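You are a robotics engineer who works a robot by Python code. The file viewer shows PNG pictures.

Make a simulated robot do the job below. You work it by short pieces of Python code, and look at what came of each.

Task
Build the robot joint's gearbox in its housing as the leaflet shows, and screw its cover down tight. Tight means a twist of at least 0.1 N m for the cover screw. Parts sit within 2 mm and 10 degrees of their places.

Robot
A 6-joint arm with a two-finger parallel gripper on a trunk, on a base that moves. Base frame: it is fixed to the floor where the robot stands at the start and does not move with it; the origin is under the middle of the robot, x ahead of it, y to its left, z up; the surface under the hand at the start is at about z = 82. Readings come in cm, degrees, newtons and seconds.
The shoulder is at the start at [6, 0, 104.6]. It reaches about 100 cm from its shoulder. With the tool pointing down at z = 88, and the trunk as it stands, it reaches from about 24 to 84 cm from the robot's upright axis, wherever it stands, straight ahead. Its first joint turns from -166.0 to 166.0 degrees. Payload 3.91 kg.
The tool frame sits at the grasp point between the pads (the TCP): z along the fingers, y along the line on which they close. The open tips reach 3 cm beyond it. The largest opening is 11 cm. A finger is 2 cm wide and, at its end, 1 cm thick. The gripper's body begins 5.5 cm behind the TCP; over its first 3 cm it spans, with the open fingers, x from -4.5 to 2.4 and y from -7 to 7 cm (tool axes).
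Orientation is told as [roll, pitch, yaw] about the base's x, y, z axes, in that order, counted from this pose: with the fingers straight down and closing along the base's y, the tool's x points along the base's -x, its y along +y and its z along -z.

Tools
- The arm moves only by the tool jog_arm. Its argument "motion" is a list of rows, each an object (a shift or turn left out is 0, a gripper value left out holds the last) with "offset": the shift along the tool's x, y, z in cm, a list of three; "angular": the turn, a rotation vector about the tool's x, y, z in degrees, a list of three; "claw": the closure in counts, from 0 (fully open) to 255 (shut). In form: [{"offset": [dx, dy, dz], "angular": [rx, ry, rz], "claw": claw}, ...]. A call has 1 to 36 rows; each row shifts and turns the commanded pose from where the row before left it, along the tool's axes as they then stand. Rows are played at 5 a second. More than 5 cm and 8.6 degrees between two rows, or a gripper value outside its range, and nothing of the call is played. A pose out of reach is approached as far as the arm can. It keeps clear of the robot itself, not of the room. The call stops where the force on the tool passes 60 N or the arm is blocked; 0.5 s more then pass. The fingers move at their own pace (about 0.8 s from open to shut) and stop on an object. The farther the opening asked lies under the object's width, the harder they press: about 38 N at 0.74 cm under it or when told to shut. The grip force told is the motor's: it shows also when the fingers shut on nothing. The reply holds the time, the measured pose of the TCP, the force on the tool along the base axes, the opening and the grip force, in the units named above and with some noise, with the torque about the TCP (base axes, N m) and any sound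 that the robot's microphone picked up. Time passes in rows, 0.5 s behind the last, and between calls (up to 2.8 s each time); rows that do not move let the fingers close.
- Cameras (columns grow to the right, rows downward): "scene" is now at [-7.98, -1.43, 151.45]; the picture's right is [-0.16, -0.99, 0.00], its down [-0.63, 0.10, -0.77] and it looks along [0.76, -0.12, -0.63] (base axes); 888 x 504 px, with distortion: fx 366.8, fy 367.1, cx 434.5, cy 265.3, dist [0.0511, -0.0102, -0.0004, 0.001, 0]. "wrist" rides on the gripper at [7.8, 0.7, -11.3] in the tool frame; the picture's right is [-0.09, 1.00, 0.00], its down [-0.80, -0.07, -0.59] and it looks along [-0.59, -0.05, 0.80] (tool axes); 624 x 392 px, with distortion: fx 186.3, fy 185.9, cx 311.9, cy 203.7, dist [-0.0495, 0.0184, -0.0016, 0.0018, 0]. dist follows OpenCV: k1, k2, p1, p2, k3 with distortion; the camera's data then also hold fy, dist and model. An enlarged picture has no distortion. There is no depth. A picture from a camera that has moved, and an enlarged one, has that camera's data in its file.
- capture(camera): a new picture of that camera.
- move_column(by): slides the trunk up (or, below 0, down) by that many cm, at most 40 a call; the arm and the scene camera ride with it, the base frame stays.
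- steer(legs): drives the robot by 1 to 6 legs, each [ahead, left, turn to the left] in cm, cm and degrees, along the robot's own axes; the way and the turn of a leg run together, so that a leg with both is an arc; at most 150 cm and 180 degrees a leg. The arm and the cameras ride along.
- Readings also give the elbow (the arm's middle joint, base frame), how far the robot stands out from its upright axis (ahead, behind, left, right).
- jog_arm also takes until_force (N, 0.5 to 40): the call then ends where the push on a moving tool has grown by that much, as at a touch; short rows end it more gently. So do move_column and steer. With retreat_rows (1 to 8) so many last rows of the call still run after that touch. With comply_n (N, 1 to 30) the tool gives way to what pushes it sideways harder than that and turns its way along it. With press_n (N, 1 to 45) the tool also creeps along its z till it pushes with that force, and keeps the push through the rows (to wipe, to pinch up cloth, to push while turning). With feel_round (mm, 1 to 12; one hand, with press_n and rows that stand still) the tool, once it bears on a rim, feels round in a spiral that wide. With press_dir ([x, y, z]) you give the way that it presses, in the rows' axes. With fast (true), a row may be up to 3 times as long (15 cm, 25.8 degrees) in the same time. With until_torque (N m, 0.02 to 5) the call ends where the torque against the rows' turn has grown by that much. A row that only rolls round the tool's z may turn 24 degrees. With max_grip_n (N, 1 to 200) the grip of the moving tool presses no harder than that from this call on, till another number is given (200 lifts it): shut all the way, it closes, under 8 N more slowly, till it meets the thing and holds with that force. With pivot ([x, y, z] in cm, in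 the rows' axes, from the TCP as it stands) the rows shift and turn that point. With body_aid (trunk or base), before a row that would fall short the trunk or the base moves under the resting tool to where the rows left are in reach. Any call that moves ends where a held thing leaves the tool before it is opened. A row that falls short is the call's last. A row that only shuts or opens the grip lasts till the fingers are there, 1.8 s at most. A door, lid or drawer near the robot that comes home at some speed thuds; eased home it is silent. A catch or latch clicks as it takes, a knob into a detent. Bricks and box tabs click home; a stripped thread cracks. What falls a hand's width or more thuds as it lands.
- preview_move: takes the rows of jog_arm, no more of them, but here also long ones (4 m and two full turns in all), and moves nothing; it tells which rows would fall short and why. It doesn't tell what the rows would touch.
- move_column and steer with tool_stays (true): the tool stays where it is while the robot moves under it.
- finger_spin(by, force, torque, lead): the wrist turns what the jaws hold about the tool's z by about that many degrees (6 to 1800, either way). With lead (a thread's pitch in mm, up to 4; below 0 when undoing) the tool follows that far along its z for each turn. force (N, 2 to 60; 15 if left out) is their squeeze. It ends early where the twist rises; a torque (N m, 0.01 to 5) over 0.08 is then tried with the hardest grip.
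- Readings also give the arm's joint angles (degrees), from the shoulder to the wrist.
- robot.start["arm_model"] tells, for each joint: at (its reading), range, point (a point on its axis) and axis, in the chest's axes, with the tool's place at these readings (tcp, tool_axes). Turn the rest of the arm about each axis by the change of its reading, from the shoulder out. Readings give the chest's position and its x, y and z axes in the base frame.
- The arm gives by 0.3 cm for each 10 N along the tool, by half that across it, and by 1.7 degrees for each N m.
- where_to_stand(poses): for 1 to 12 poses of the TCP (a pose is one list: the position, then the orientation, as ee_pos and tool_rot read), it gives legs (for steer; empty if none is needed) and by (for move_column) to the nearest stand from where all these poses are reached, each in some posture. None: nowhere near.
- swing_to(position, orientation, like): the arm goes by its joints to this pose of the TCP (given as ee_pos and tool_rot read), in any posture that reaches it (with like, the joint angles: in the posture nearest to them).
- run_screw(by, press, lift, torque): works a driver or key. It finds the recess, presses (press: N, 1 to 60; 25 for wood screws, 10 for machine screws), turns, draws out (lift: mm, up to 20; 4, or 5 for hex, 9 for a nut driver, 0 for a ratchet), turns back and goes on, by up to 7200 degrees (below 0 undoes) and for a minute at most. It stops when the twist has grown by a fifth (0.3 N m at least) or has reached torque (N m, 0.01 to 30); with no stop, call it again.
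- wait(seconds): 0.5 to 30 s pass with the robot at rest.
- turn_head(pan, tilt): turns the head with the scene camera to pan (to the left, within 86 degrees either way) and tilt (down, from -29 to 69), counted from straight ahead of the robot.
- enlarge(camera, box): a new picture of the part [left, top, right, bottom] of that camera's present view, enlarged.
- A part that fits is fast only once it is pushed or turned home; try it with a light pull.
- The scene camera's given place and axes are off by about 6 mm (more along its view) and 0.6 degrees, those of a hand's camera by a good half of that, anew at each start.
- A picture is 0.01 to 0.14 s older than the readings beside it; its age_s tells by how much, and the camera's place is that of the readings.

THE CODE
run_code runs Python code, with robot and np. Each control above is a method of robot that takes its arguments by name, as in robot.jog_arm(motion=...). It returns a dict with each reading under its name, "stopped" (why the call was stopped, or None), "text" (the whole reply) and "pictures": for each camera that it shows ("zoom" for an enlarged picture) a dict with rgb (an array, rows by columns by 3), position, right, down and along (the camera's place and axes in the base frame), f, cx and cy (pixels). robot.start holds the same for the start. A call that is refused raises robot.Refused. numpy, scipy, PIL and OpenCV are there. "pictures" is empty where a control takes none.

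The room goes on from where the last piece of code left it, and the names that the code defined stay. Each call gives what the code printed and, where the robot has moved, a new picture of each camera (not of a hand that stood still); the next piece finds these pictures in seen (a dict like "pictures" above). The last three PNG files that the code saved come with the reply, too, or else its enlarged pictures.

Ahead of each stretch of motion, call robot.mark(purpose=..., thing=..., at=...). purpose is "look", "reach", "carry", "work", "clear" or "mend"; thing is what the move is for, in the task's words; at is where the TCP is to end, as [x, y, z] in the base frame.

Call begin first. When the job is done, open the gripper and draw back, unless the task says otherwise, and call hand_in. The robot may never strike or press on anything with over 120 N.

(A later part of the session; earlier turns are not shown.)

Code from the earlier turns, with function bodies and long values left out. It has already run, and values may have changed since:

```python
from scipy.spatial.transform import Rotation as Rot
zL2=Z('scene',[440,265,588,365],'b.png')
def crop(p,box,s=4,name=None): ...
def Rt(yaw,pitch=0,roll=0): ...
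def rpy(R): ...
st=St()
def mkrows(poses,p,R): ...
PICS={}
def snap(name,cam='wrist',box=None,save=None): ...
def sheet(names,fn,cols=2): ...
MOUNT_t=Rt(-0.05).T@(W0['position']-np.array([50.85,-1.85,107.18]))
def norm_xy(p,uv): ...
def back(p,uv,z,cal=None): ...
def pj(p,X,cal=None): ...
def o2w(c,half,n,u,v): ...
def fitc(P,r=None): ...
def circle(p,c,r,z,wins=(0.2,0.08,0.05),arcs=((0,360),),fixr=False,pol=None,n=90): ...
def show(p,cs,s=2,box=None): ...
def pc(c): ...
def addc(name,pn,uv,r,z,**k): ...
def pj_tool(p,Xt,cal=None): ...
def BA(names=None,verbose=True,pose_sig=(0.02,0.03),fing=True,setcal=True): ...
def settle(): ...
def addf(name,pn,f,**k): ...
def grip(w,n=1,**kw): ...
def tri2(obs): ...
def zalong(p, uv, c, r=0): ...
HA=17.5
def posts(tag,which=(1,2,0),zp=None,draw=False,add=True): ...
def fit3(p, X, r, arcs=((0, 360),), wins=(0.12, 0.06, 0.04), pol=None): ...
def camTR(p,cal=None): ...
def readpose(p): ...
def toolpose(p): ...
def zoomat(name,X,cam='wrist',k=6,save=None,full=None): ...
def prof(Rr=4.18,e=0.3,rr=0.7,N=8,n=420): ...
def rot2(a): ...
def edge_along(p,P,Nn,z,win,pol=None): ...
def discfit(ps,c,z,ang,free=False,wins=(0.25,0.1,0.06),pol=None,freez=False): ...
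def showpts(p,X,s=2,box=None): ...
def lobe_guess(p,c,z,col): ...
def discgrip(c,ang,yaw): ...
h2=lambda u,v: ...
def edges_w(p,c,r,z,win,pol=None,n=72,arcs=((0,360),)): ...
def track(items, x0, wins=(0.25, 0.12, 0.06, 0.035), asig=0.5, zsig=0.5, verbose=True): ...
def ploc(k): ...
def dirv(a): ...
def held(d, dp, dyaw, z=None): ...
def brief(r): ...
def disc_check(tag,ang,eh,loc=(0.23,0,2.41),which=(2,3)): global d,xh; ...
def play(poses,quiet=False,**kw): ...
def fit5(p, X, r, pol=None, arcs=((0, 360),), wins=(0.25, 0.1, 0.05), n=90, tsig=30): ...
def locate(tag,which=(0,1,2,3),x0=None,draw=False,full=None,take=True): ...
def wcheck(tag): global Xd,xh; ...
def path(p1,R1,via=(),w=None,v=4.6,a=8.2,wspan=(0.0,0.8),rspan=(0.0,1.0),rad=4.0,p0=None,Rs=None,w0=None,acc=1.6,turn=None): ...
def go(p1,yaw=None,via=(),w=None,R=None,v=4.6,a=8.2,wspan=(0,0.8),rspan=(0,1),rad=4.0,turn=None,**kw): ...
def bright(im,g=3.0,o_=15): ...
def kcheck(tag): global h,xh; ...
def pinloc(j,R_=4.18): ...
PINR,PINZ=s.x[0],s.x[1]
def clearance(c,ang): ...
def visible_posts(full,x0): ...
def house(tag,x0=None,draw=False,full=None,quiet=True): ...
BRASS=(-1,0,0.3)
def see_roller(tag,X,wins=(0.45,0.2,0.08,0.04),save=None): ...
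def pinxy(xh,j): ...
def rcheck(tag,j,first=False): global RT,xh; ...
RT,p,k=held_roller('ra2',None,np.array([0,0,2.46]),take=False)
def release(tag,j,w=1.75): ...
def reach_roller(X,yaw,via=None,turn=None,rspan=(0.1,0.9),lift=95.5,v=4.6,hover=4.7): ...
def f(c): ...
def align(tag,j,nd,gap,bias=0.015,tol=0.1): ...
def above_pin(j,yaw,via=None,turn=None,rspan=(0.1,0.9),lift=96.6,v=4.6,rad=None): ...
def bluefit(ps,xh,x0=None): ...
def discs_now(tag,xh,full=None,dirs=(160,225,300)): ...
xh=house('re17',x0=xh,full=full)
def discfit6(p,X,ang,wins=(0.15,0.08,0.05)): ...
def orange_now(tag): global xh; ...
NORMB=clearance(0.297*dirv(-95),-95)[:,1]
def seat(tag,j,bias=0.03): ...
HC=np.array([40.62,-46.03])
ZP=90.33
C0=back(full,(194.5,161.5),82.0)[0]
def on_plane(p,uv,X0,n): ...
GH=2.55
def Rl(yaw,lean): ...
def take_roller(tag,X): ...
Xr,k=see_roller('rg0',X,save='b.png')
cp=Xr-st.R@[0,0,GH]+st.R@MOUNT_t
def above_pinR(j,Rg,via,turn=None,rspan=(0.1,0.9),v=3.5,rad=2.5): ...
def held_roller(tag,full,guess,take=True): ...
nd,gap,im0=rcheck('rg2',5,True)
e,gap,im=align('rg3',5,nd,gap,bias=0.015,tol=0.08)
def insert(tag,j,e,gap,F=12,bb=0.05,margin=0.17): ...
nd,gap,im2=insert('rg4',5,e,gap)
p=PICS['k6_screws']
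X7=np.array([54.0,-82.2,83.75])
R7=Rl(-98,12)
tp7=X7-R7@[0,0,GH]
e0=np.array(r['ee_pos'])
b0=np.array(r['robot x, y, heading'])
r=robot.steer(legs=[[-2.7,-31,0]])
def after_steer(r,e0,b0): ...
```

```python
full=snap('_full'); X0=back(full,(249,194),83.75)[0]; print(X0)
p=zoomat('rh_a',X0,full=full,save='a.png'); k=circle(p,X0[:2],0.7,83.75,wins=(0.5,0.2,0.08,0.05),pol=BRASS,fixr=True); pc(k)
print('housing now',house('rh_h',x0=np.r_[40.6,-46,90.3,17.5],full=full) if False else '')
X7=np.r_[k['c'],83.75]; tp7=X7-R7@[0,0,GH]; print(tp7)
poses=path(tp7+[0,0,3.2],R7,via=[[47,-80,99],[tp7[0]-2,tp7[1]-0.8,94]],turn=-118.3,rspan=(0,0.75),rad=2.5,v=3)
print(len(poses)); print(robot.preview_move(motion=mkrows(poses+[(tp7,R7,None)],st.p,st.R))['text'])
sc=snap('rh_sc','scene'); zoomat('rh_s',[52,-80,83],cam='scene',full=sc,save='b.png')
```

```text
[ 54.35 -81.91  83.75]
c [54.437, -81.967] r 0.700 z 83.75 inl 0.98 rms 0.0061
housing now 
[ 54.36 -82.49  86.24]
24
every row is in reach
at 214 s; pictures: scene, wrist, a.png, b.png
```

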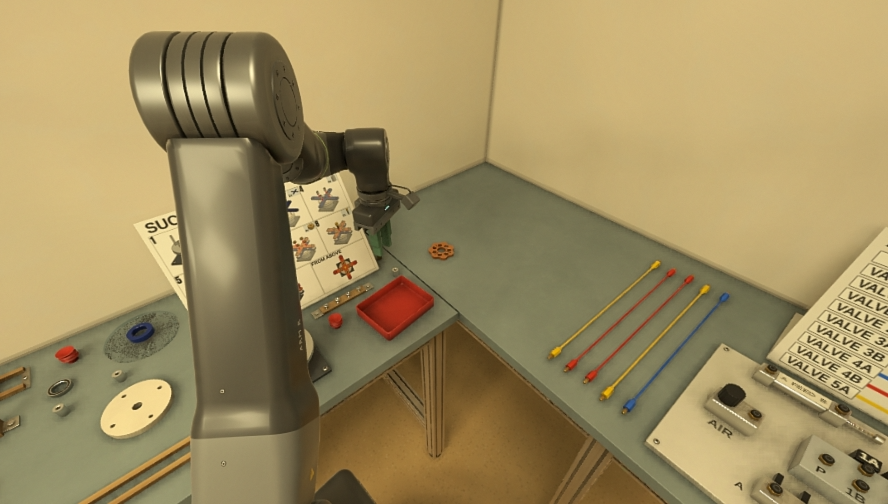

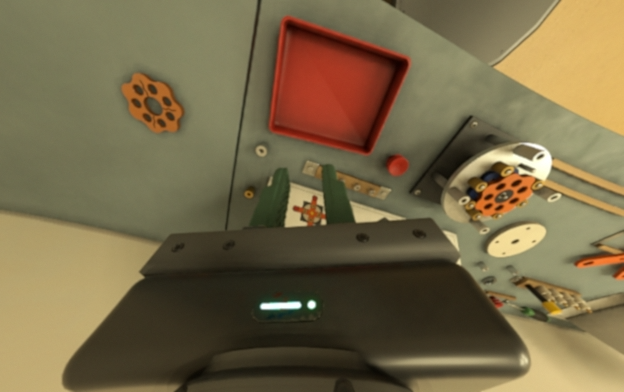

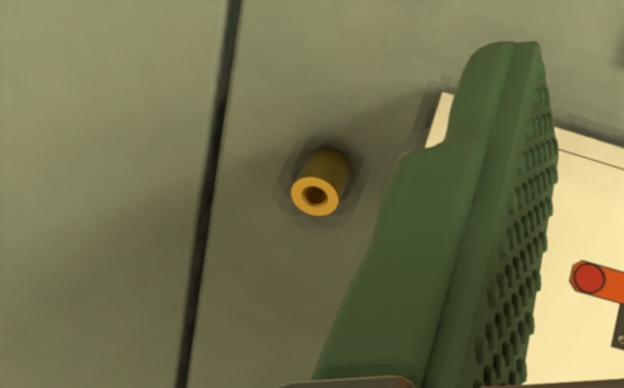

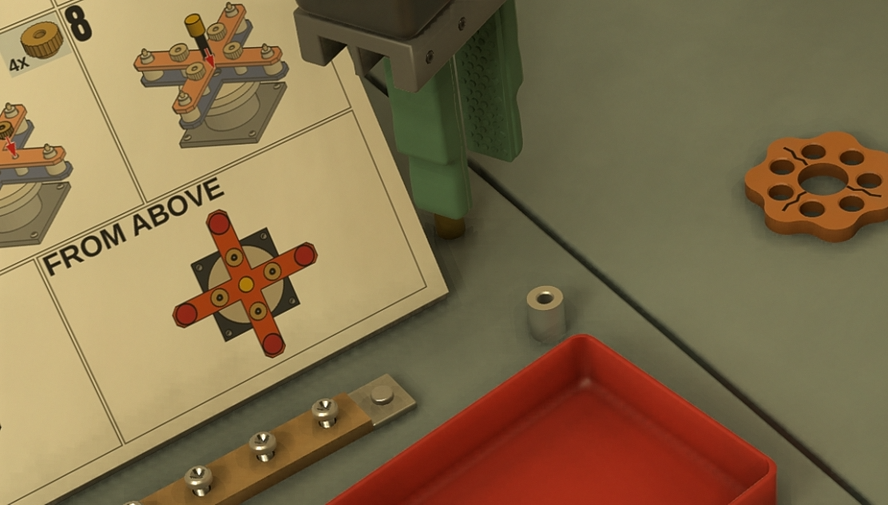

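```python
C1=back(PICS['rh_a'],(443,92),82.0)[0]; print(C1,'lateral',(C1[:2]-X7[:2])@dirv(85),'behind',(X7[:2]-C1[:2])@dirv(-5))
W_=st.p+[0,0,20.5]; p=zoomat('rh_w',W_+[0,3,-2],cam='scene',k=5,full=sc)
az=-42.6+0.2; ax=np.r_[dirv(az+90),0]; fw=np.r_[dirv(az),0]; a=np.linspace(0,2*np.pi,40)
pts=np.concatenate([W_+ax*o_+4.5*(np.cos(a)[:,None]*fw+np.sin(a)[:,None]*np.array([0,0,1.])) for o_ in (4.5,11)]+[W_[None]])
showpts(p,pts,1).save('a.png')
def leaf_dist(P):
    u=np.r_[dirv(-5)*np.sin(np.radians(30.5)),np.cos(np.radians(30.5))]; l=np.r_[dirv(85),0]; D=P-C1
    s=np.clip(D@u,0,31); t=np.clip(D@l,0,42.5); return np.linalg.norm(D-s[:,None]*u-t[:,None]*l,axis=1).min()
def arm_clear(tp,R):
    W=tp-R[:,2]*20.5; d=W[:2]-[3.4,-30.9]; az=np.degrees(np.arctan2(d[1],d[0])+np.arcsin(6.5/np.linalg.norm(d))); fw=np.r_[dirv(az),0]
    ax=np.cross(R[:,2],fw); ax*=-np.sign(np.cross(fw,ax)[2])*-1; ax/=np.linalg.norm(ax); up=np.cross(fw,ax)
    pts=np.concatenate([W+ax*o_+4.7*(np.cos(a)[:,None]*fw+np.sin(a)[:,None]*up) for o_ in (0,4.5,8,11)])
    body=np.array([[x,y,z] for x,y,z in [(2.4,5.6,-5.5),(2.4,-5.6,-5.5),(2.4,0,-5.5),(2.4,3,-5.5),(2.4,-3,-5.5),(-4.5,3,-6),(-4.5,-3,-6),(2.8,5.6,-9),(2.8,-5.6,-9),(1,3,1),(1,-3,1),(1,2.4,3),(1,-2.4,3)]])@R.T+tp
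    cam=(MOUNT_t+np.array([[x,y,z] for x in (-2,2.5) for y in (-2,2) for z in (-3,1)]))@R.T+tp
    return round(leaf_dist(pts),1),round(leaf_dist(body),1),round(leaf_dist(cam),1),round(np.linalg.norm(d),1)
for yaw,lean in ((-98,12),(-120,12),(-120,16),(-120,20),(-110,20),(-130,20)):
    R_=Rl(yaw,lean); print(yaw,lean,arm_clear(X7-R_@[0,0,GH],R_))
```

```text
[ 50.86 -78.87  82.  ] lateral 2.772291792290161 behind 3.8305019797207303
-98 12 (np.float64(0.4), np.float64(1.7), np.float64(2.2), np.float64(75.2))
-120 12 (np.float64(1.9), np.float64(1.1), np.float64(0.3), np.float64(73.6))
-120 16 (np.float64(2.9), np.float64(1.2), np.float64(0.9), np.float64(74.1))
-120 20 (np.float64(4.0), np.float64(1.2), np.float64(1.5), np.float64(74.6))
-110 20 (np.float64(3.3), np.float64(1.3), np.float64(2.1), np.float64(75.9))
-130 20 (np.float64(4.7), np.float64(0.8), np.float64(1.1), np.float64(73.3))
at 214 s; pictures: a.png
```

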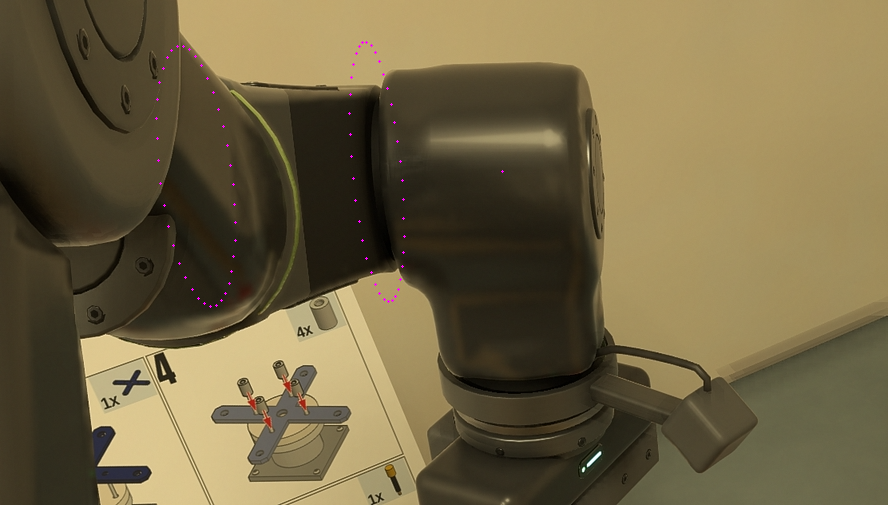

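```python
R7=Rl(-110,18); tp7=X7-R7@[0,0,GH]; hv=tp7-R7@[0,0,3.0]
poses=path(hv,R7,via=[[46,-84,98],tp7-R7@[0,0,7]+[-1,0,0]],turn=-130.3,rspan=(0,0.72),rad=3,v=3)
cl=np.array([arm_clear(q,Q) for q,Q,_ in poses]); print(len(poses),cl.min(0),cl[-1]); print(robot.preview_move(motion=mkrows(poses+[(tp7,R7,None)],st.p,st.R))['text'])
assert cl[:,:3].min()>1.2
r=play(poses)
Xr,k=see_roller('rh0',X7,wins=(0.6,0.3,0.1,0.05),save='b.png')
zoomat('rh0s',st.p+[0,0,8],cam='scene',k=3.5,save='a.png')
```

```text
28 [ 4.5  2.2  3.6 58.3] [ 4.5  2.2  3.6 76. ]
every row is in reach
t 219.9 pos [53.67, -83.78, 88.96] rot [-0.1, 18.0, -110.1] F [0.0, 0.2, -0.3] T [0.0, -0.03, -0.01] w 2.68 g 0.1 stop 
    cmd [ 53.85 -83.58  89.03] [   0.   18. -110.] err [-0.18 -0.2  -0.07]
c [54.343, -81.95] r 0.700 z 83.71 inl 1.00 rms 0.0032
at 220 s; pictures: scene, wrist, b.png, a.png
```

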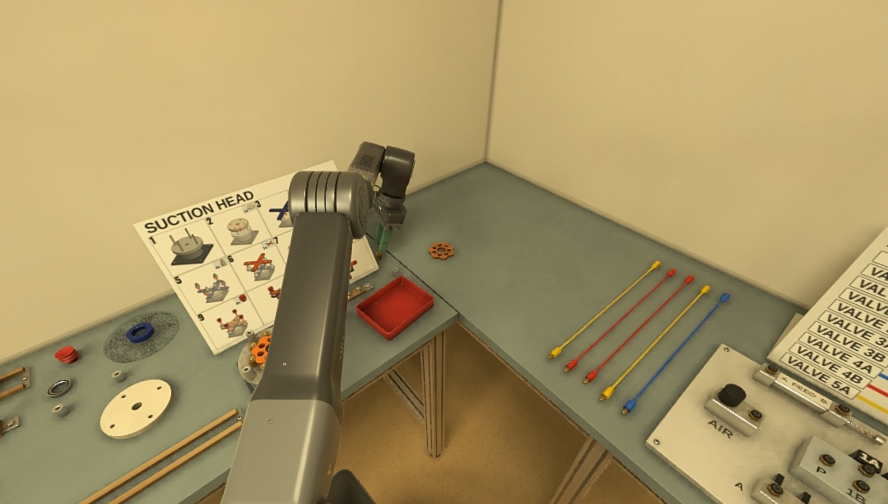

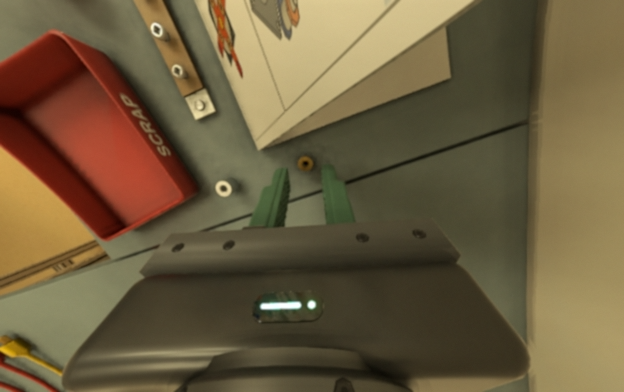

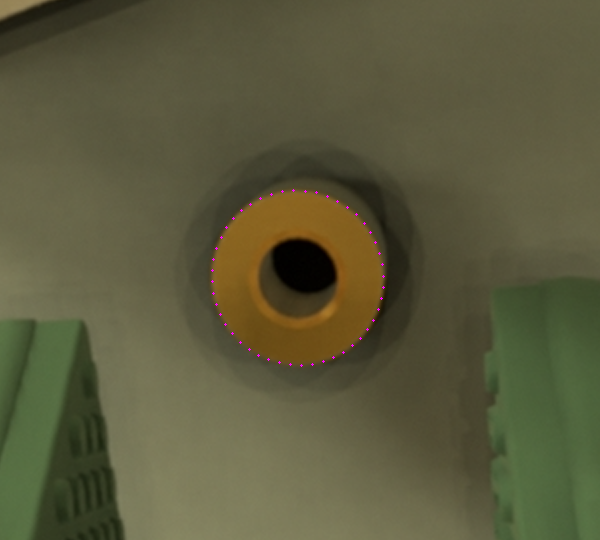

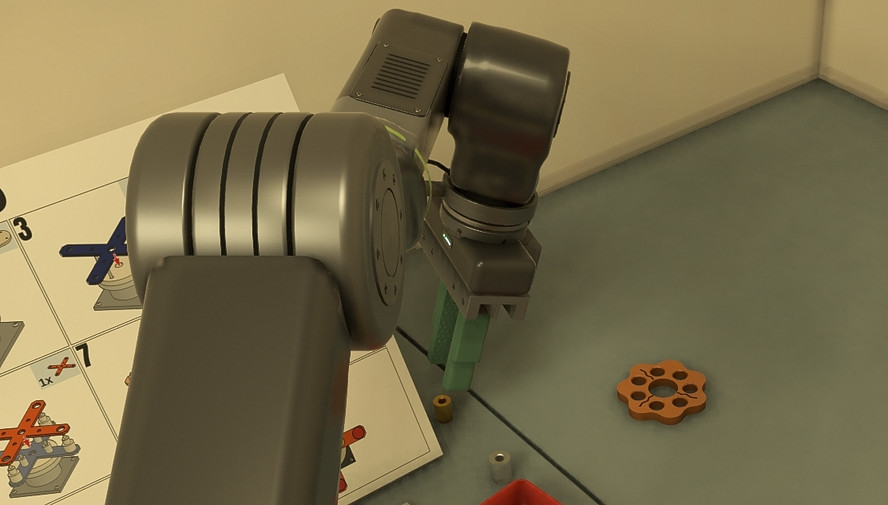

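```python
take_roller('rh',Xr)
Rg=Rl(-155,18); X=np.r_[pinxy(np.r_[HC,ZP,HA],6),ZP+PINZ+0.7+1.8]; tp=X-Rg@[0,0,GH]
robot.mark(purpose='carry',thing='brass roller',at=list(tp-[0,0,2]))
leg=np.array([2.0,22.5]); mid=np.r_[tp[:2]-leg,98.0]
poses=path(mid,Rg,via=[st.p+[0,0,1.5],st.p-st.R@[0,0,8]+[-2,0,0],[43,-80,98]],rspan=(0.4,1),rad=3,v=3.8)
cl=np.array([arm_clear(q,Q) for q,Q,_ in poses]); print(len(poses),cl.min(0)); assert cl[:,:3].min()>1.1
r=play(poses)
e0=np.array(r['ee_pos']); b0=np.array(r['robot x, y, heading'])
r=robot.steer(legs=[[2.0,22.5,0]]); st.r=r; brief(r); print(r['robot x, y, heading'],r['joint angles']); after_steer(r,e0,b0)
full=snap('_full'); xh=house('rh1',full=full,draw='a.png')
```

```text
c [54.343, -81.945] r 0.700 z 83.71 inl 1.00 rms 0.0032
c [54.288, -81.981] r 0.700 z 83.82 inl 1.00 rms 0.0042
in tool [-0.02 -0.04  2.43]
t 222.1 pos [53.96, -82.81, 86.07] rot [-0.1, 18.0, -110.2] F [-1.2, 0.6, -1.0] T [-0.01, -0.01, 0.02] w 1.28 g 27.1 stop 
    cmd [ 54.03 -82.72  86.23] [   0.   18. -110.] err [-0.07 -0.09 -0.16]
12 [ 3.4  1.2  2.7 47.2]
t 224.9 pos [33.66, -68.6, 97.91] rot [0.2, 17.9, -155.0] F [0.6, 0.0, -0.2] T [0.0, 0.0, -0.01] w 1.28 g 26.8 stop 
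    cmd [ 33.7 -68.5  98. ] [   0.   18. -155.] err [-0.04 -0.1  -0.09]
t 226.7 pos [35.53, -46.63, 97.91] rot [0.0, 18.1, -154.9] F [-0.3, -0.2, -0.9] T [0.02, 0.0, 0.0] w 1.28 g 26.7 stop 
[-0.84, -8.61, -0.2] [51.4, 34.4, 0.0, 87.7, 21.4, 55.4, 91.7]
cmd [ 35.53 -46.63  97.91] [   0.    18.  -155.4]
(0, 1, 3) fit [40.507, -45.961, 90.153, 17.101] inl [1.0, 0.83, 0.94, 1.0, 1.0, 0.76]
at 227 s; pictures: scene, wrist, b.png, a.png
```

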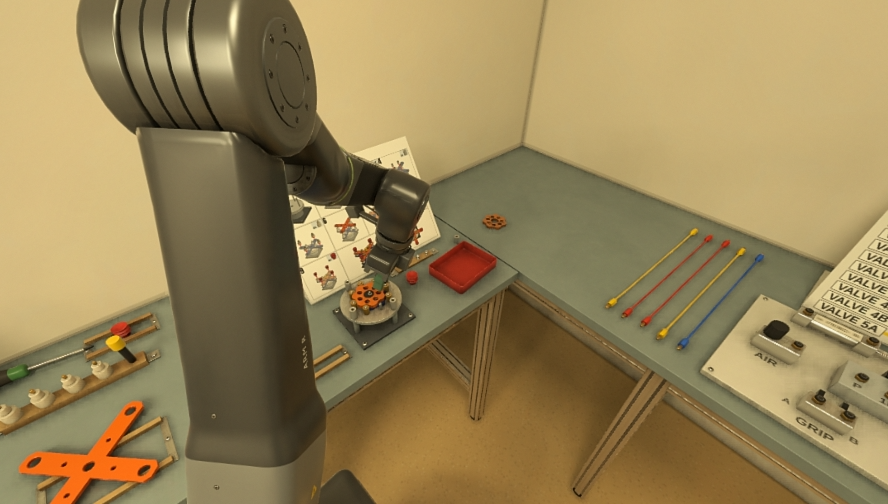

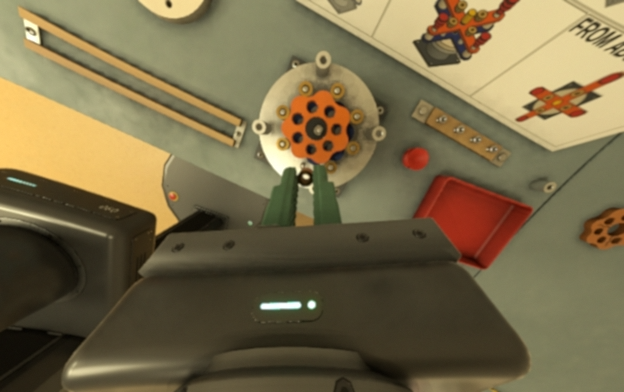

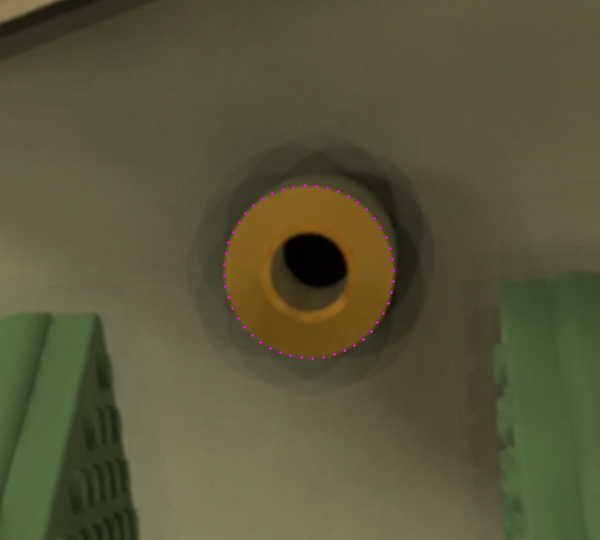

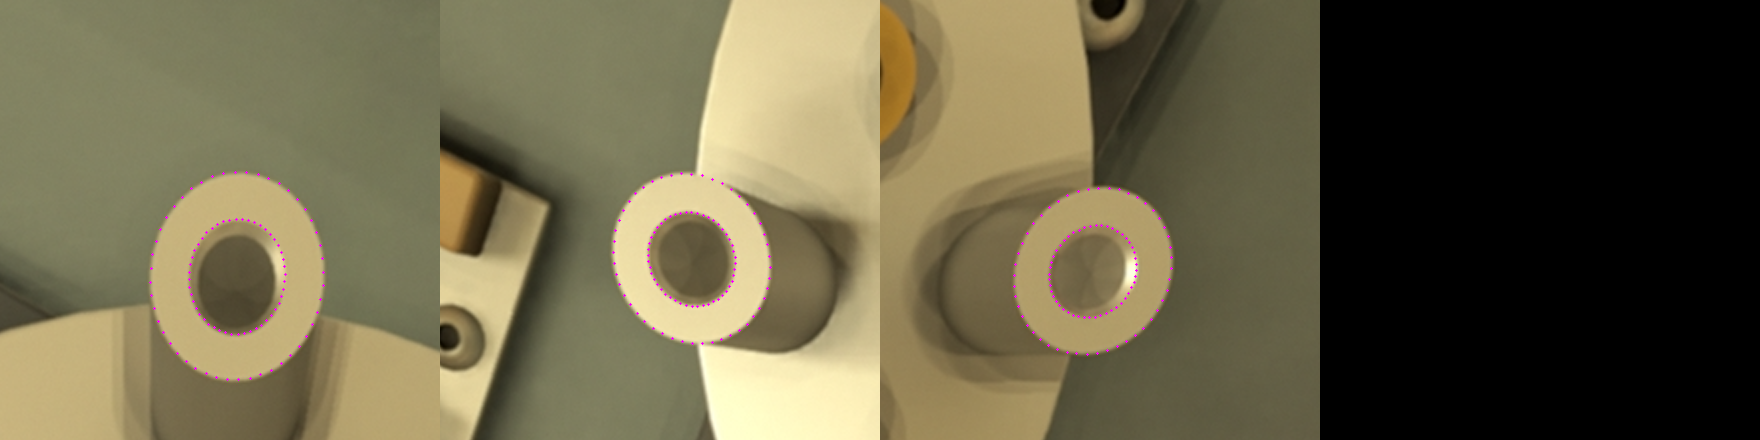

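```python
st.R=Rot.from_euler('z',0.4,degrees=True).as_matrix()@st.R
full=snap('_full'); xh=house('rh1',full=full); HC=xh[:2].copy(); ZP=xh[2]+0.1
RT,p,k=held_roller('rh1r',full,np.array([0,0,GH])); X=st.p+st.R@RT
show(p,[k,(*X[:2],X[2]-1.8,0.7)],3,(180,20,450,300)).save('c.png')
q=st.p+np.r_[pinxy(xh,6)-X[:2],ZP+PINZ+0.6+1.8-X[2]]
r=go(q,via=[[q[0],q[1],q[2]+1.5]],v=1.2,rad=1)
nd,gap,im0=rcheck('rh2',6,True)
assert np.linalg.norm(nd)<0.5 and abs(RT[0])<0.3
e,gap,im=align('rh3',6,nd,gap,bias=0.015,tol=0.08); assert np.linalg.norm(e)<0.12
nd,gap,im2=insert('rh4',6,e,gap,margin=0.12)
if gap<-1.0: im3=release('rh6',6); sheet([im2,im3],'a.png')
else: im2.save('a.png')
```

```text
(0, 1, 3) fit [40.5, -45.927, 90.146, 17.485] inl [1.0, 0.85, 0.94, 1.0, 1.0, 0.78]
held [ 0.02 -0.02  2.62]
t 227.7 pos [35.61, -45.89, 94.54] rot [0.2, 18.1, -155.0] F [-0.6, 0.3, -0.2] T [0.0, -0.01, 0.0] w 1.28 g 27.4 stop 
    cmd [ 35.56 -45.93  94.42] [   0.   18. -155.] err [0.05 0.04 0.12]
(0, 1, 3) fit [40.441, -45.993, 90.089, 17.478] inl [1.0, 0.83, 0.96, 1.0, 1.0, 0.76]
held [ 0.02 -0.03  2.62]
need [-0.06 -0.07] bottom over plate 2.69 over pin 0.75 tips over disc 2.18
(0, 1, 3) fit [40.53, -46.052, 90.122, 17.484] inl [1.0, 0.83, 0.97, 1.0, 1.0, 0.78]
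held [ 0.02 -0.03  2.64]
need [ 0.08 -0.08] bottom over plate 2.14 over pin 0.21 tips over disc 1.64
(0, 1, 3) fit [40.531, -46.026, 90.187, 17.485] inl [1.0, 0.83, 0.96, 1.0, 1.0, 0.76]
held [ 0.02 -0.03  2.63]
need [0.03 0.01] bottom over plate 2.04 over pin 0.11 tips over disc 1.54
t 230.8 pos [35.6, -45.95, 92.77] rot [0.3, 18.2, -154.9] F [0.0, -0.1, 5.1] T [0.02, -0.07, -0.02] w 1.28 g 27.4 stop 
    cmd [ 35.52 -46.02  92.31] [   0.   18. -155.] err [0.08 0.07 0.46]
(0, 1, 3) fit [40.476, -45.998, 89.891, 17.488] inl [1.0, 0.82, 0.97, 1.0, 1.0, 0.76]
held [ 0.02 -0.03  2.63]
need [0.01 0.01] bottom over plate 0.78 over pin -1.15 tips over disc 0.27
F [0.2, 0.3, -0.2] w 1.79
(0, 1, 3) fit [40.474, -46.003, 89.936, 17.504] inl [1.0, 0.83, 0.99, 1.0, 1.0, 0.76]
at 232 s; pictures: scene, wrist, c.png, a.png
```

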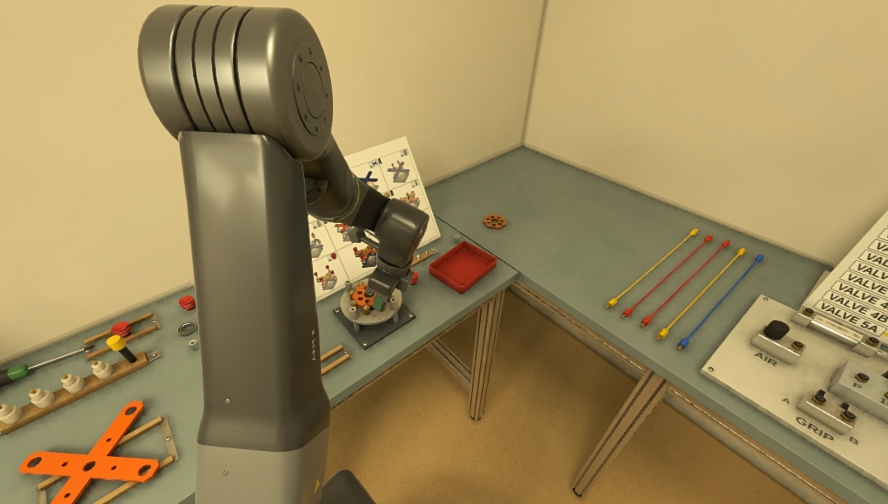

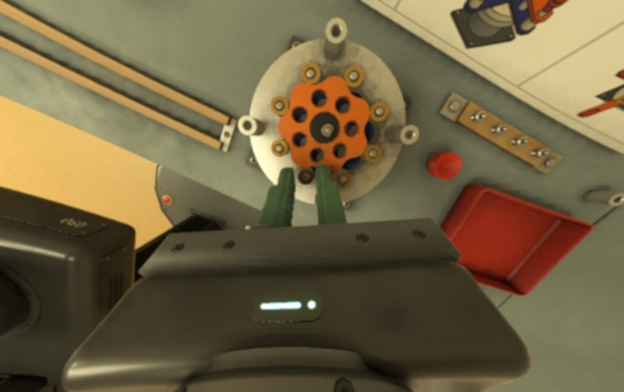

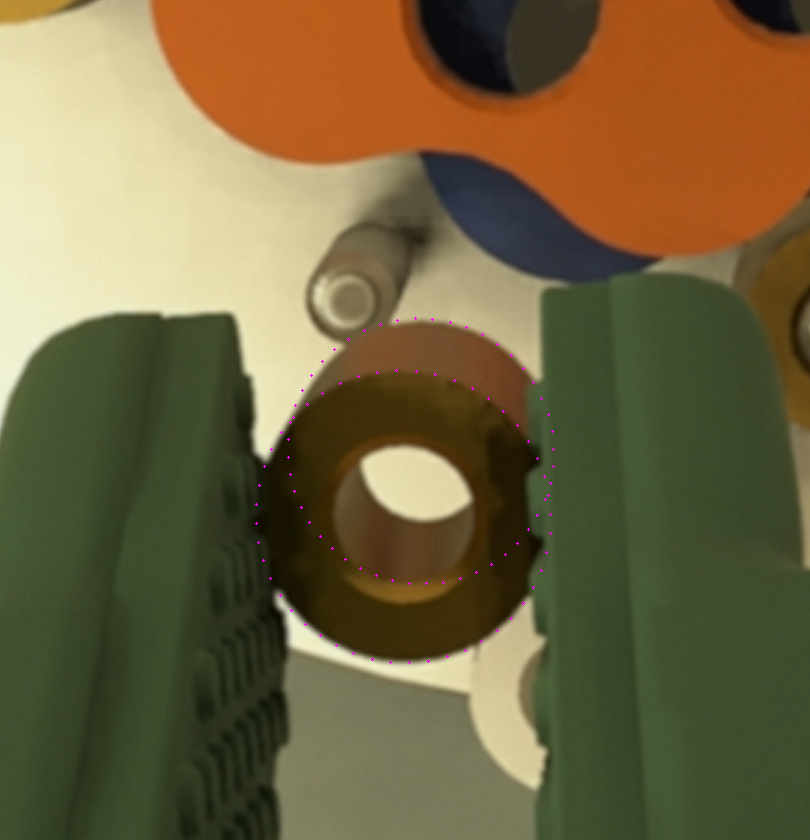

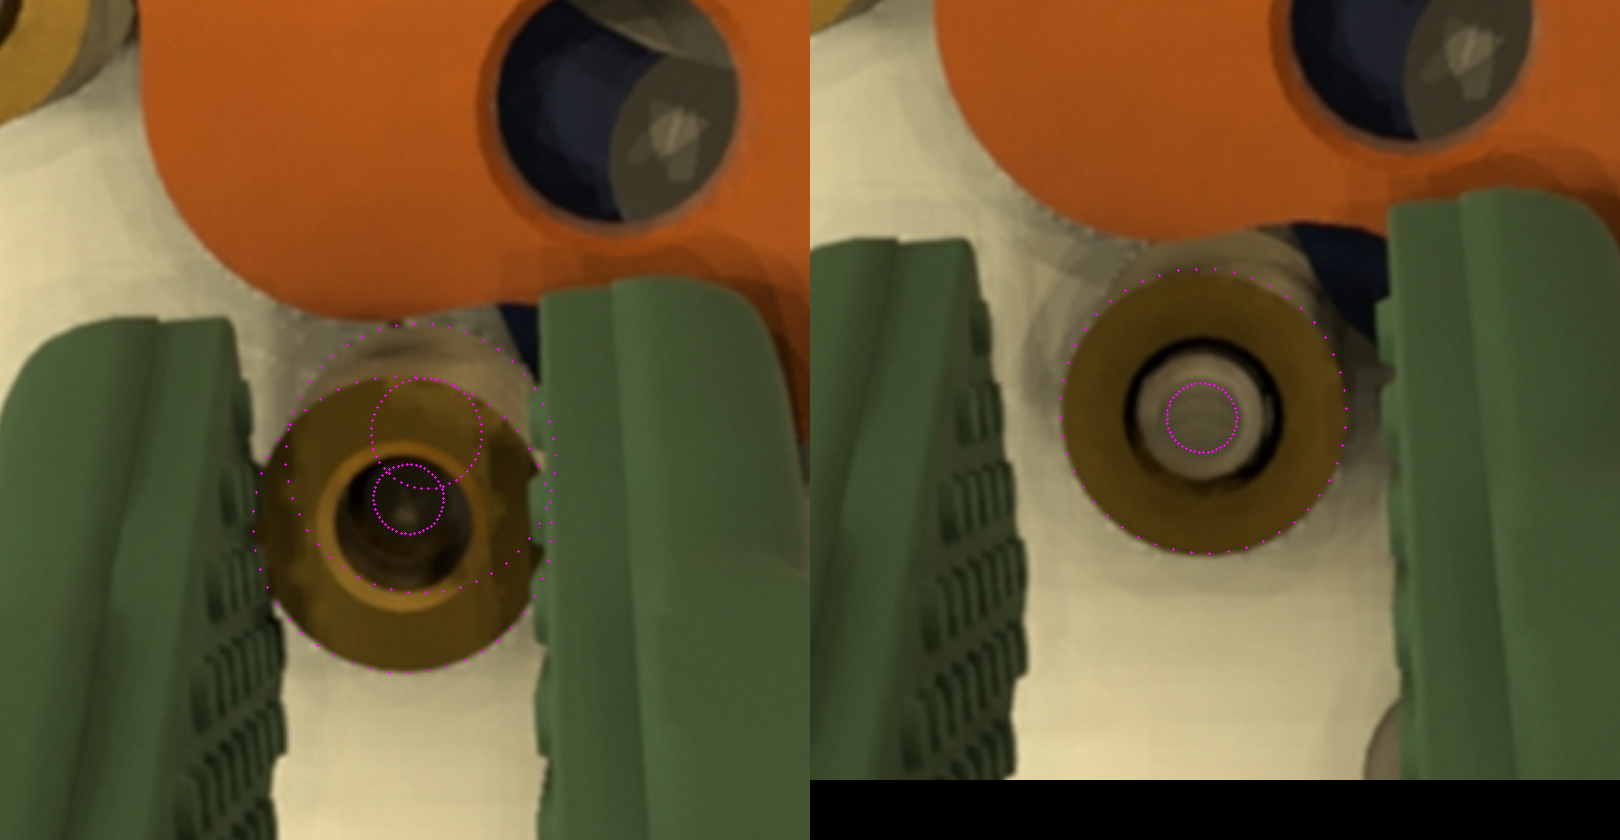

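```python
xh=np.r_[40.474,-46.003,89.936,17.504]
eo,ao=orange_now('rh7')
full=snap('_full'); ps=[zoomat('rh7d%d'%a,[*(xh[:2]+3*dirv(a)),xh[2]-1.85],full=full) for a in (200,250,310)]
db,ab=bluefit(ps,xh)
zoomat('rh7_screws',[47.9,-65.4,83.3],k=5,full=full)
F0=back(zL2,[(354,134),(378,153),(413,155),(440,143)],82.0); print(F0); xf,_=fitc(F0,2.2); print(xf,np.degrees(np.arctan2(*(F0[:,:2]-xf[:2])[:,::-1].T)))
FL=np.array([56.9,47.6]); HC=np.array([40.5,-45.98]); ZP=90.15
robot.mark(purpose='reach',thing='output flange',at=[*FL,88.4])
poses=path([FL[0]-1.0,FL[1]-0.5,94.0],Rt(15),via=[st.p+[0,0,6.5],[45,-3,101],[FL[0]-1.0,FL[1]-0.5,100]],turn=170,w=3.6,wspan=(0.2,0.8),rspan=(0.04,0.85),rad=3)
print(len(poses),robot.preview_move(motion=mkrows(poses,st.p,st.R))['text'])
r=play(poses)
zoomat('f1',[*FL,85],k=5,save='b.png')
```

```text
(0, 1, 3) fit [40.474, -46.003, 89.938, 17.508] inl [1.0, 0.82, 0.99, 1.0, 1.0, 0.76]
disc6 [40.529, -45.688, 89.174, -0.374, 0.47, 83.459] n 287 inl 0.98
   rel [0.03 0.02] 1.8867263965637107 -1.5488556538705893
[[   0.1     0.05    0.01   -0.02    0.02    0.14    0.15    0.13]
 [ -93.52  -64.22  -33.15    5.25   59.42  159.13 -154.15 -122.4 ]]
blue rel [-0.03 -0.01] -0.15 n 248 inl 0.9354838709677419
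[[55.22 49.07 82.  ]
 [54.92 47.21 82.  ]
 [56.12 45.77 82.  ]
 [57.93 45.31 82.  ]]
[57.03 47.81  2.2 ] [ 145.21 -164.07 -114.09  -70.24]
31 every row is in reach
t 239.5 pos [55.92, 47.07, 93.69] rot [-0.2, 0.1, 15.2] F [-0.1, 0.7, 0.2] T [0.01, -0.01, 0.01] w 3.59 g 0.0 stop 
    cmd [55.9 47.1 94. ] [ 0.  0. 15.] err [ 0.02 -0.03 -0.31]
at 240 s; pictures: scene, wrist, a.png, b.png
```

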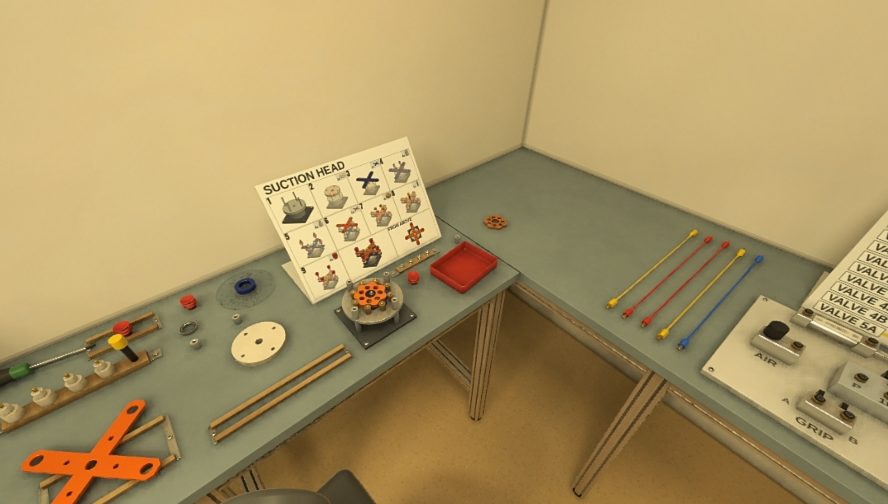

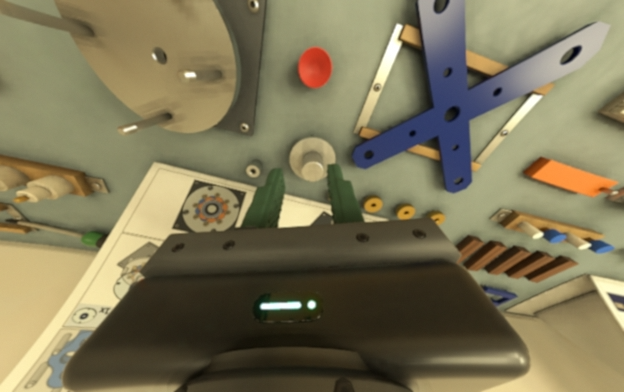

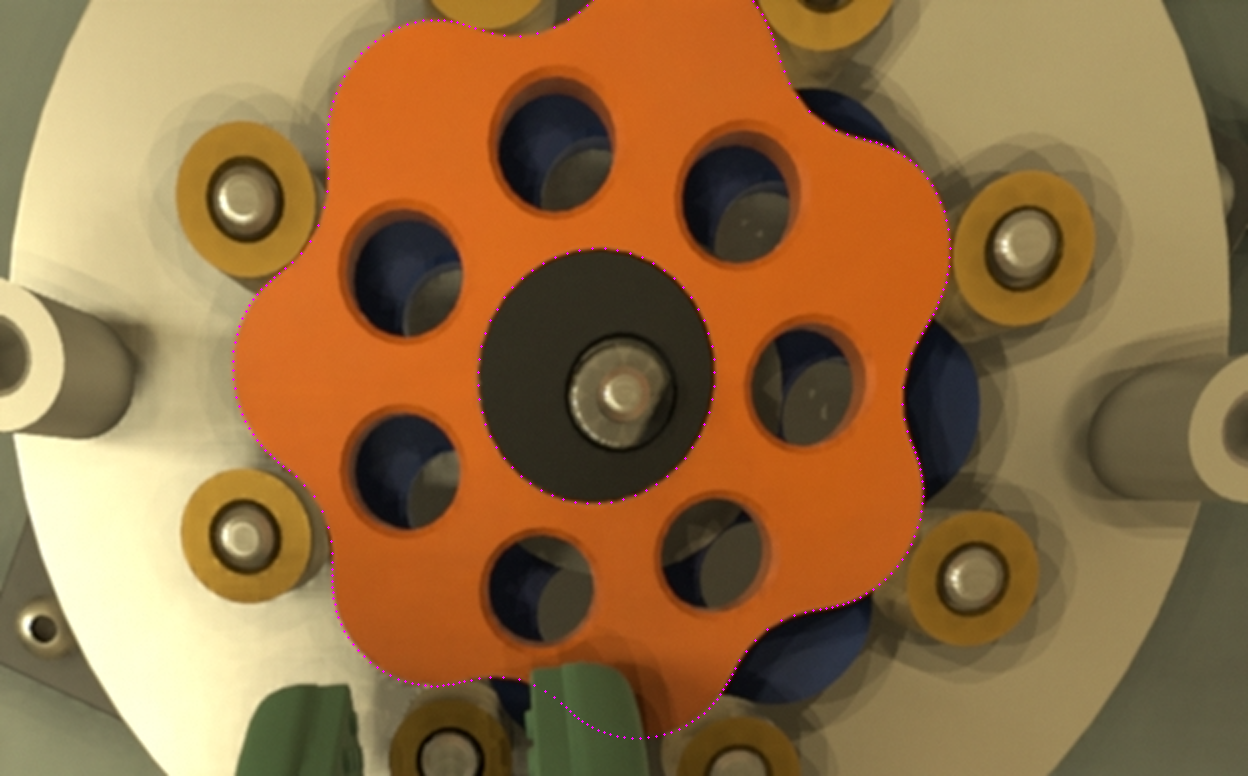

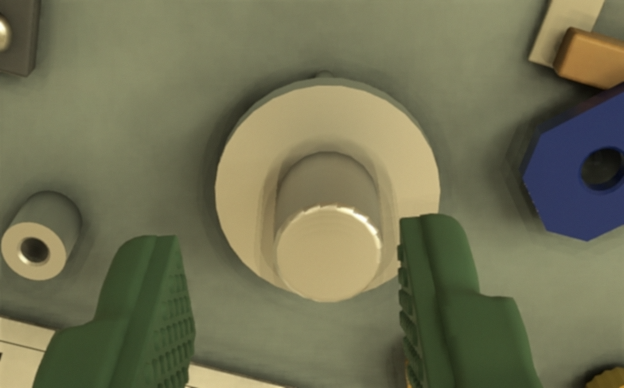

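```python
p=zoomat('f1b',[57.2,47.8,84.8],k=6)
for z in (84.2,84.5,84.8):
    k=circle(p,back(PICS['f1'],(328,185),z)[0],2.7,z,wins=(0.4,0.15,0.06,0.04),pol=(-1,-1,-1),arcs=((50,340),)); pc(k)
    k2=circle(zL2,back(zL2,(398,101),z)[0],2.7,z,wins=(0.4,0.15,0.08),pol=(-1,-1,-1),arcs=((100,330),)); pc(k2)
crop(zL2,(335,30,465,170),6,'a.png'); crop(p,(170,30,460,340),3,'b.png')
```

```text
c [57.271, 48.014] r 2.720 z 84.20 inl 0.89 rms 0.0057
c [56.979, 47.745] r 2.682 z 84.20 inl 0.89 rms 0.0096
c [57.143, 47.987] r 2.680 z 84.50 inl 0.89 rms 0.0056
c [56.676, 47.561] r 2.670 z 84.50 inl 0.89 rms 0.0095
c [57.015, 47.96] r 2.641 z 84.80 inl 0.89 rms 0.0055
c [56.374, 47.378] r 2.658 z 84.80 inl 0.89 rms 0.0094
at 240 s; pictures: a.png, b.png
```

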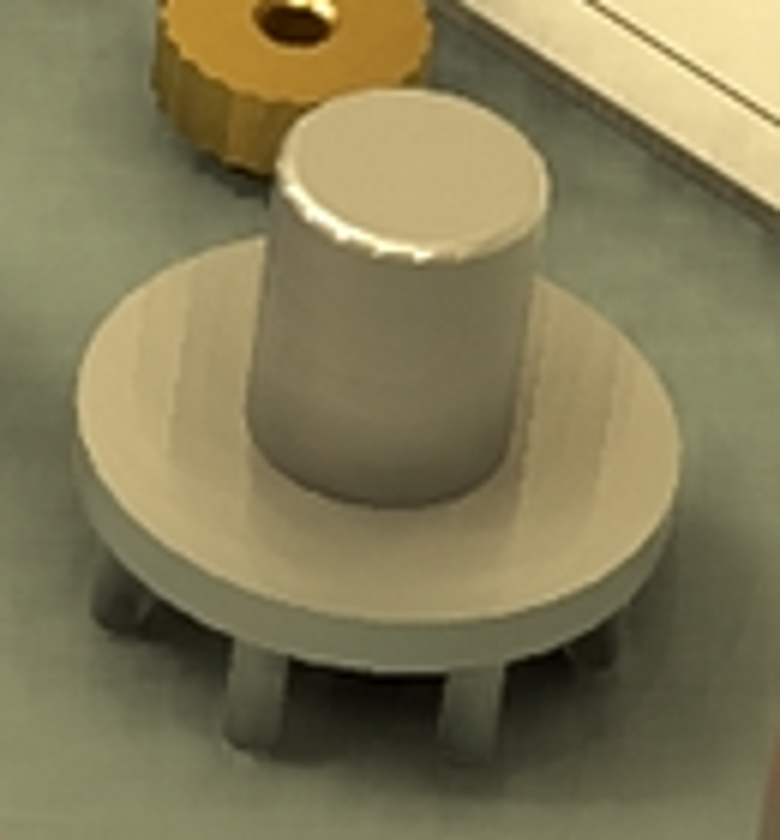

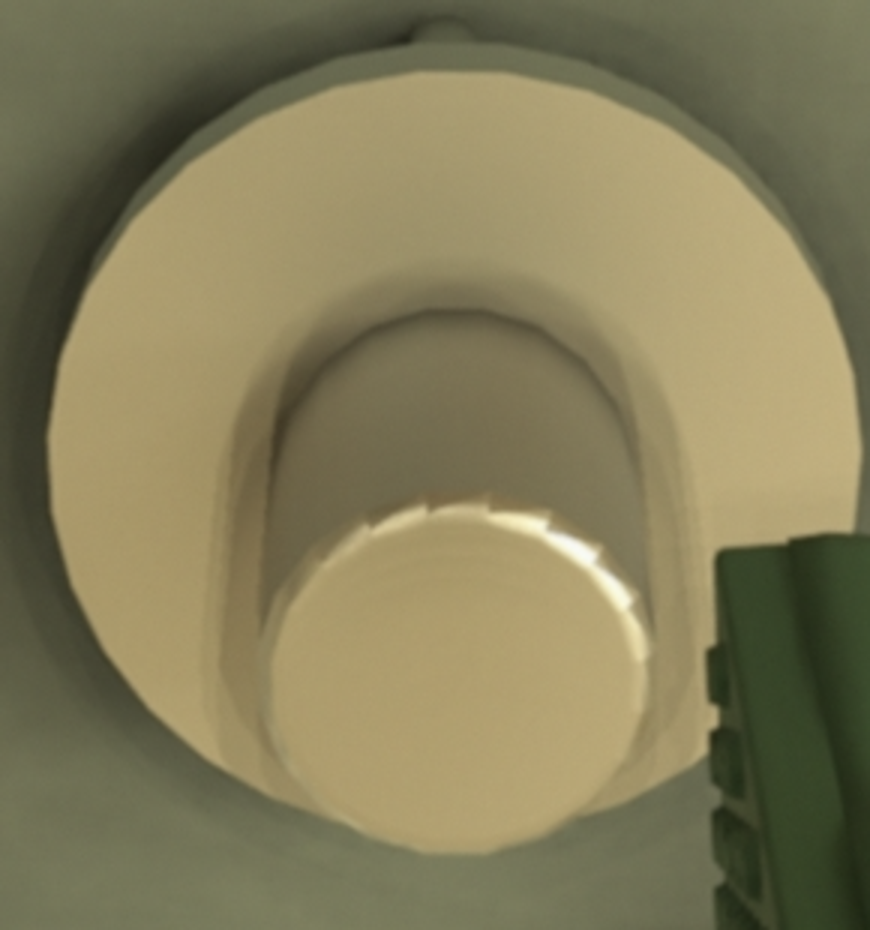

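```python
zd=84.4; k=circle(p,[57.18,48.0],2.69,zd,wins=(0.1,0.05),pol=(-1,-1,-1),arcs=((50,340),)); pc(k); FC=k['c']; FR=k['r']
kb=circle(p,FC,1.25,zd,wins=(0.1,0.05),pol=(1,1,1),arcs=((120,270),)); pc(kb)
g=lambda u,v:(170+(u+.5)/3-.5,30+(v+.5)/3-.5)
print('disc bottom',zalong(p,g(450,42),FC,FR),'top far',zalong(p,g(458,853),FC,-1.2),'top near',zalong(p,g(458,520),FC,1.15))
for zt in (82.1,82.3,82.5):
    T=back(p,g(441,18),zt)[0,:2]-FC; print(zt,np.linalg.norm(T),np.degrees(np.arctan2(T[1],T[0])))
ks=circle(zL2,[56.98,47.75],2.68,84.2,wins=(0.1,0.06),pol=(-1,-1,-1),arcs=((100,330),)); h=lambda u,v:(335+(u+.5)/6-.5,30+(v+.5)/6-.5)
for uv in [(117,600),(256,700),(472,710)]:
    o_,R=camTR(zL2); d_=R@np.r_[norm_xy(zL2,h(*uv))[0],1]
    zs=np.linspace(81,84,601); Pp=o_+d_[None]*((zs-o_[2])/d_[2])[:,None]; rr_=np.linalg.norm(Pp[:,:2]-ks['c'],axis=1); i=len(zs)-1-np.argmin(np.abs(rr_[::-1]-2.2)+(np.gradient(rr_)[::-1]<0)*9)
    a_=np.degrees(np.arctan2(*(Pp[i,:2]-ks['c'])[::-1])); print(round(zs[i],2),round(a_%360,1),round(a_%(360/7),1))
print('pin width',np.linalg.norm(np.diff(back(zL2,[h(227,700),h(286,700)],82.6),axis=0)))
```

```text
c [57.186, 47.996] r 2.694 z 84.40 inl 0.88 rms 0.0055
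c [57.245, 47.99] r 1.245 z 84.40 inl 0.84 rms 0.0088
disc bottom (np.float64(83.82124975202689), 0.05484230437628812) top far (np.float64(87.23705806002855), -0.029267060199627992) top near (np.float64(87.56678131447248), 0.017051488623116923)
82.1 2.34376938338039 -167.73833407548514
82.3 2.401777887810716 -167.7509533631472
82.5 2.459786503254263 -167.76297745548254
82.25 140.8 38.0
82.52 192.6 38.4
82.59 244.0 38.3
pin width 0.5283475161468052
at 240 s; pictures: none, as the robot has not moved
```

```python
print(st.p, st.w, rpy(st.R))
print(st.r['text'])
```

```text
[55.9 47.1 94. ] 3.6 [ 0.  0. 15.]
time_s: 239.5
ee_pos: [55.92, 47.07, 93.69]
tool_rot: [-0.2, 0.1, 15.2]
ft_force: [-0.1, 0.7, 0.2]
torque: [0.01, -0.01, 0.01]
width: 3.59
gripper_force: 0.0
joint angles: [-52.7, 72.4, 0.0, 22.3, -0.1, 85.4, 37.5]
elbow: [29.04, 22.67, 122.37]
joints allow a turn about the tool's z of: [130.0, -210.0]
trunk travel left (down, up): [-46.1, 7.9]
robot x, y, heading: [-0.84, -8.59, -0.2]
stands out: [61.7, 28.0, 64.6, 28.0]
chest position: [-0.56, -8.61, 104.53]
chest axes: [[1.0, 0.0001, -0.0012], [-0.0001, 1.0, -0.0021], [0.0012, 0.0021, 1.0]]
head pan, tilt: [-45.0, 41.9]
at 240 s; pictures: none, as the robot has not moved
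```

```python
p=snap('fl_now',save='a.png')
zoomat('fl_now_z',[57.2,48,85],k=3,save='b.png',full=p)
snap('sc_now','scene',save='c.png');
```

```text
at 240 s; pictures: a.png, b.png, c.png
```

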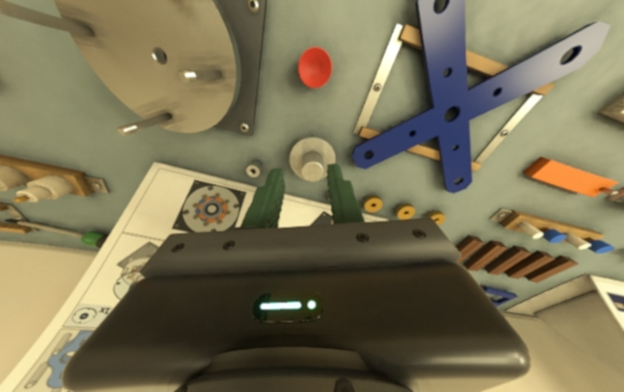

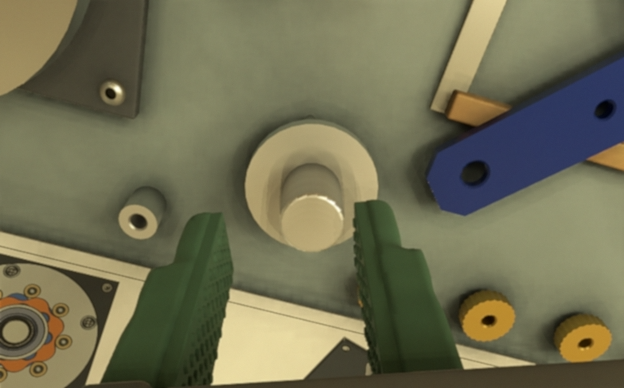

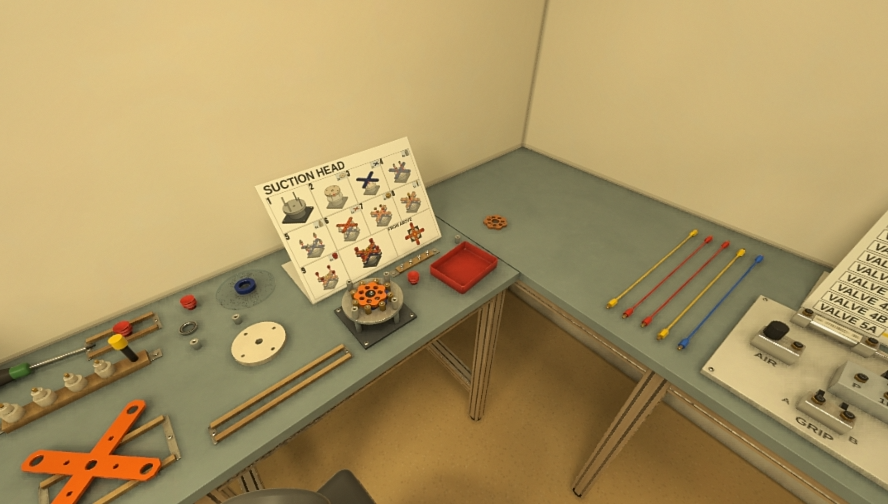

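```python
p=PICS['fl_now_z']
k=circle(p,FC,2.69,84.4,wins=(0.3,0.12,0.05),arcs=((110,280),(60,110)))
print(k['c'],k['r'],k['inl'])
k2=fit3(p,[FC[0],FC[1],87.4],1.2,wins=(0.25,0.12,0.05))
print(k2['c'],k2['z'],k2['inl'])
show(p,[k,k2,(FC[0],FC[1],84.4,1.25)],2).save('a.png')
print(FC)
```

```text
[57.18 47.98] 2.698260745441538 0.8703703703703703
[57.66 48.09] 86.354751291268 0.5111111111111111
[57.19 48.  ]
at 240 s; pictures: a.png
```

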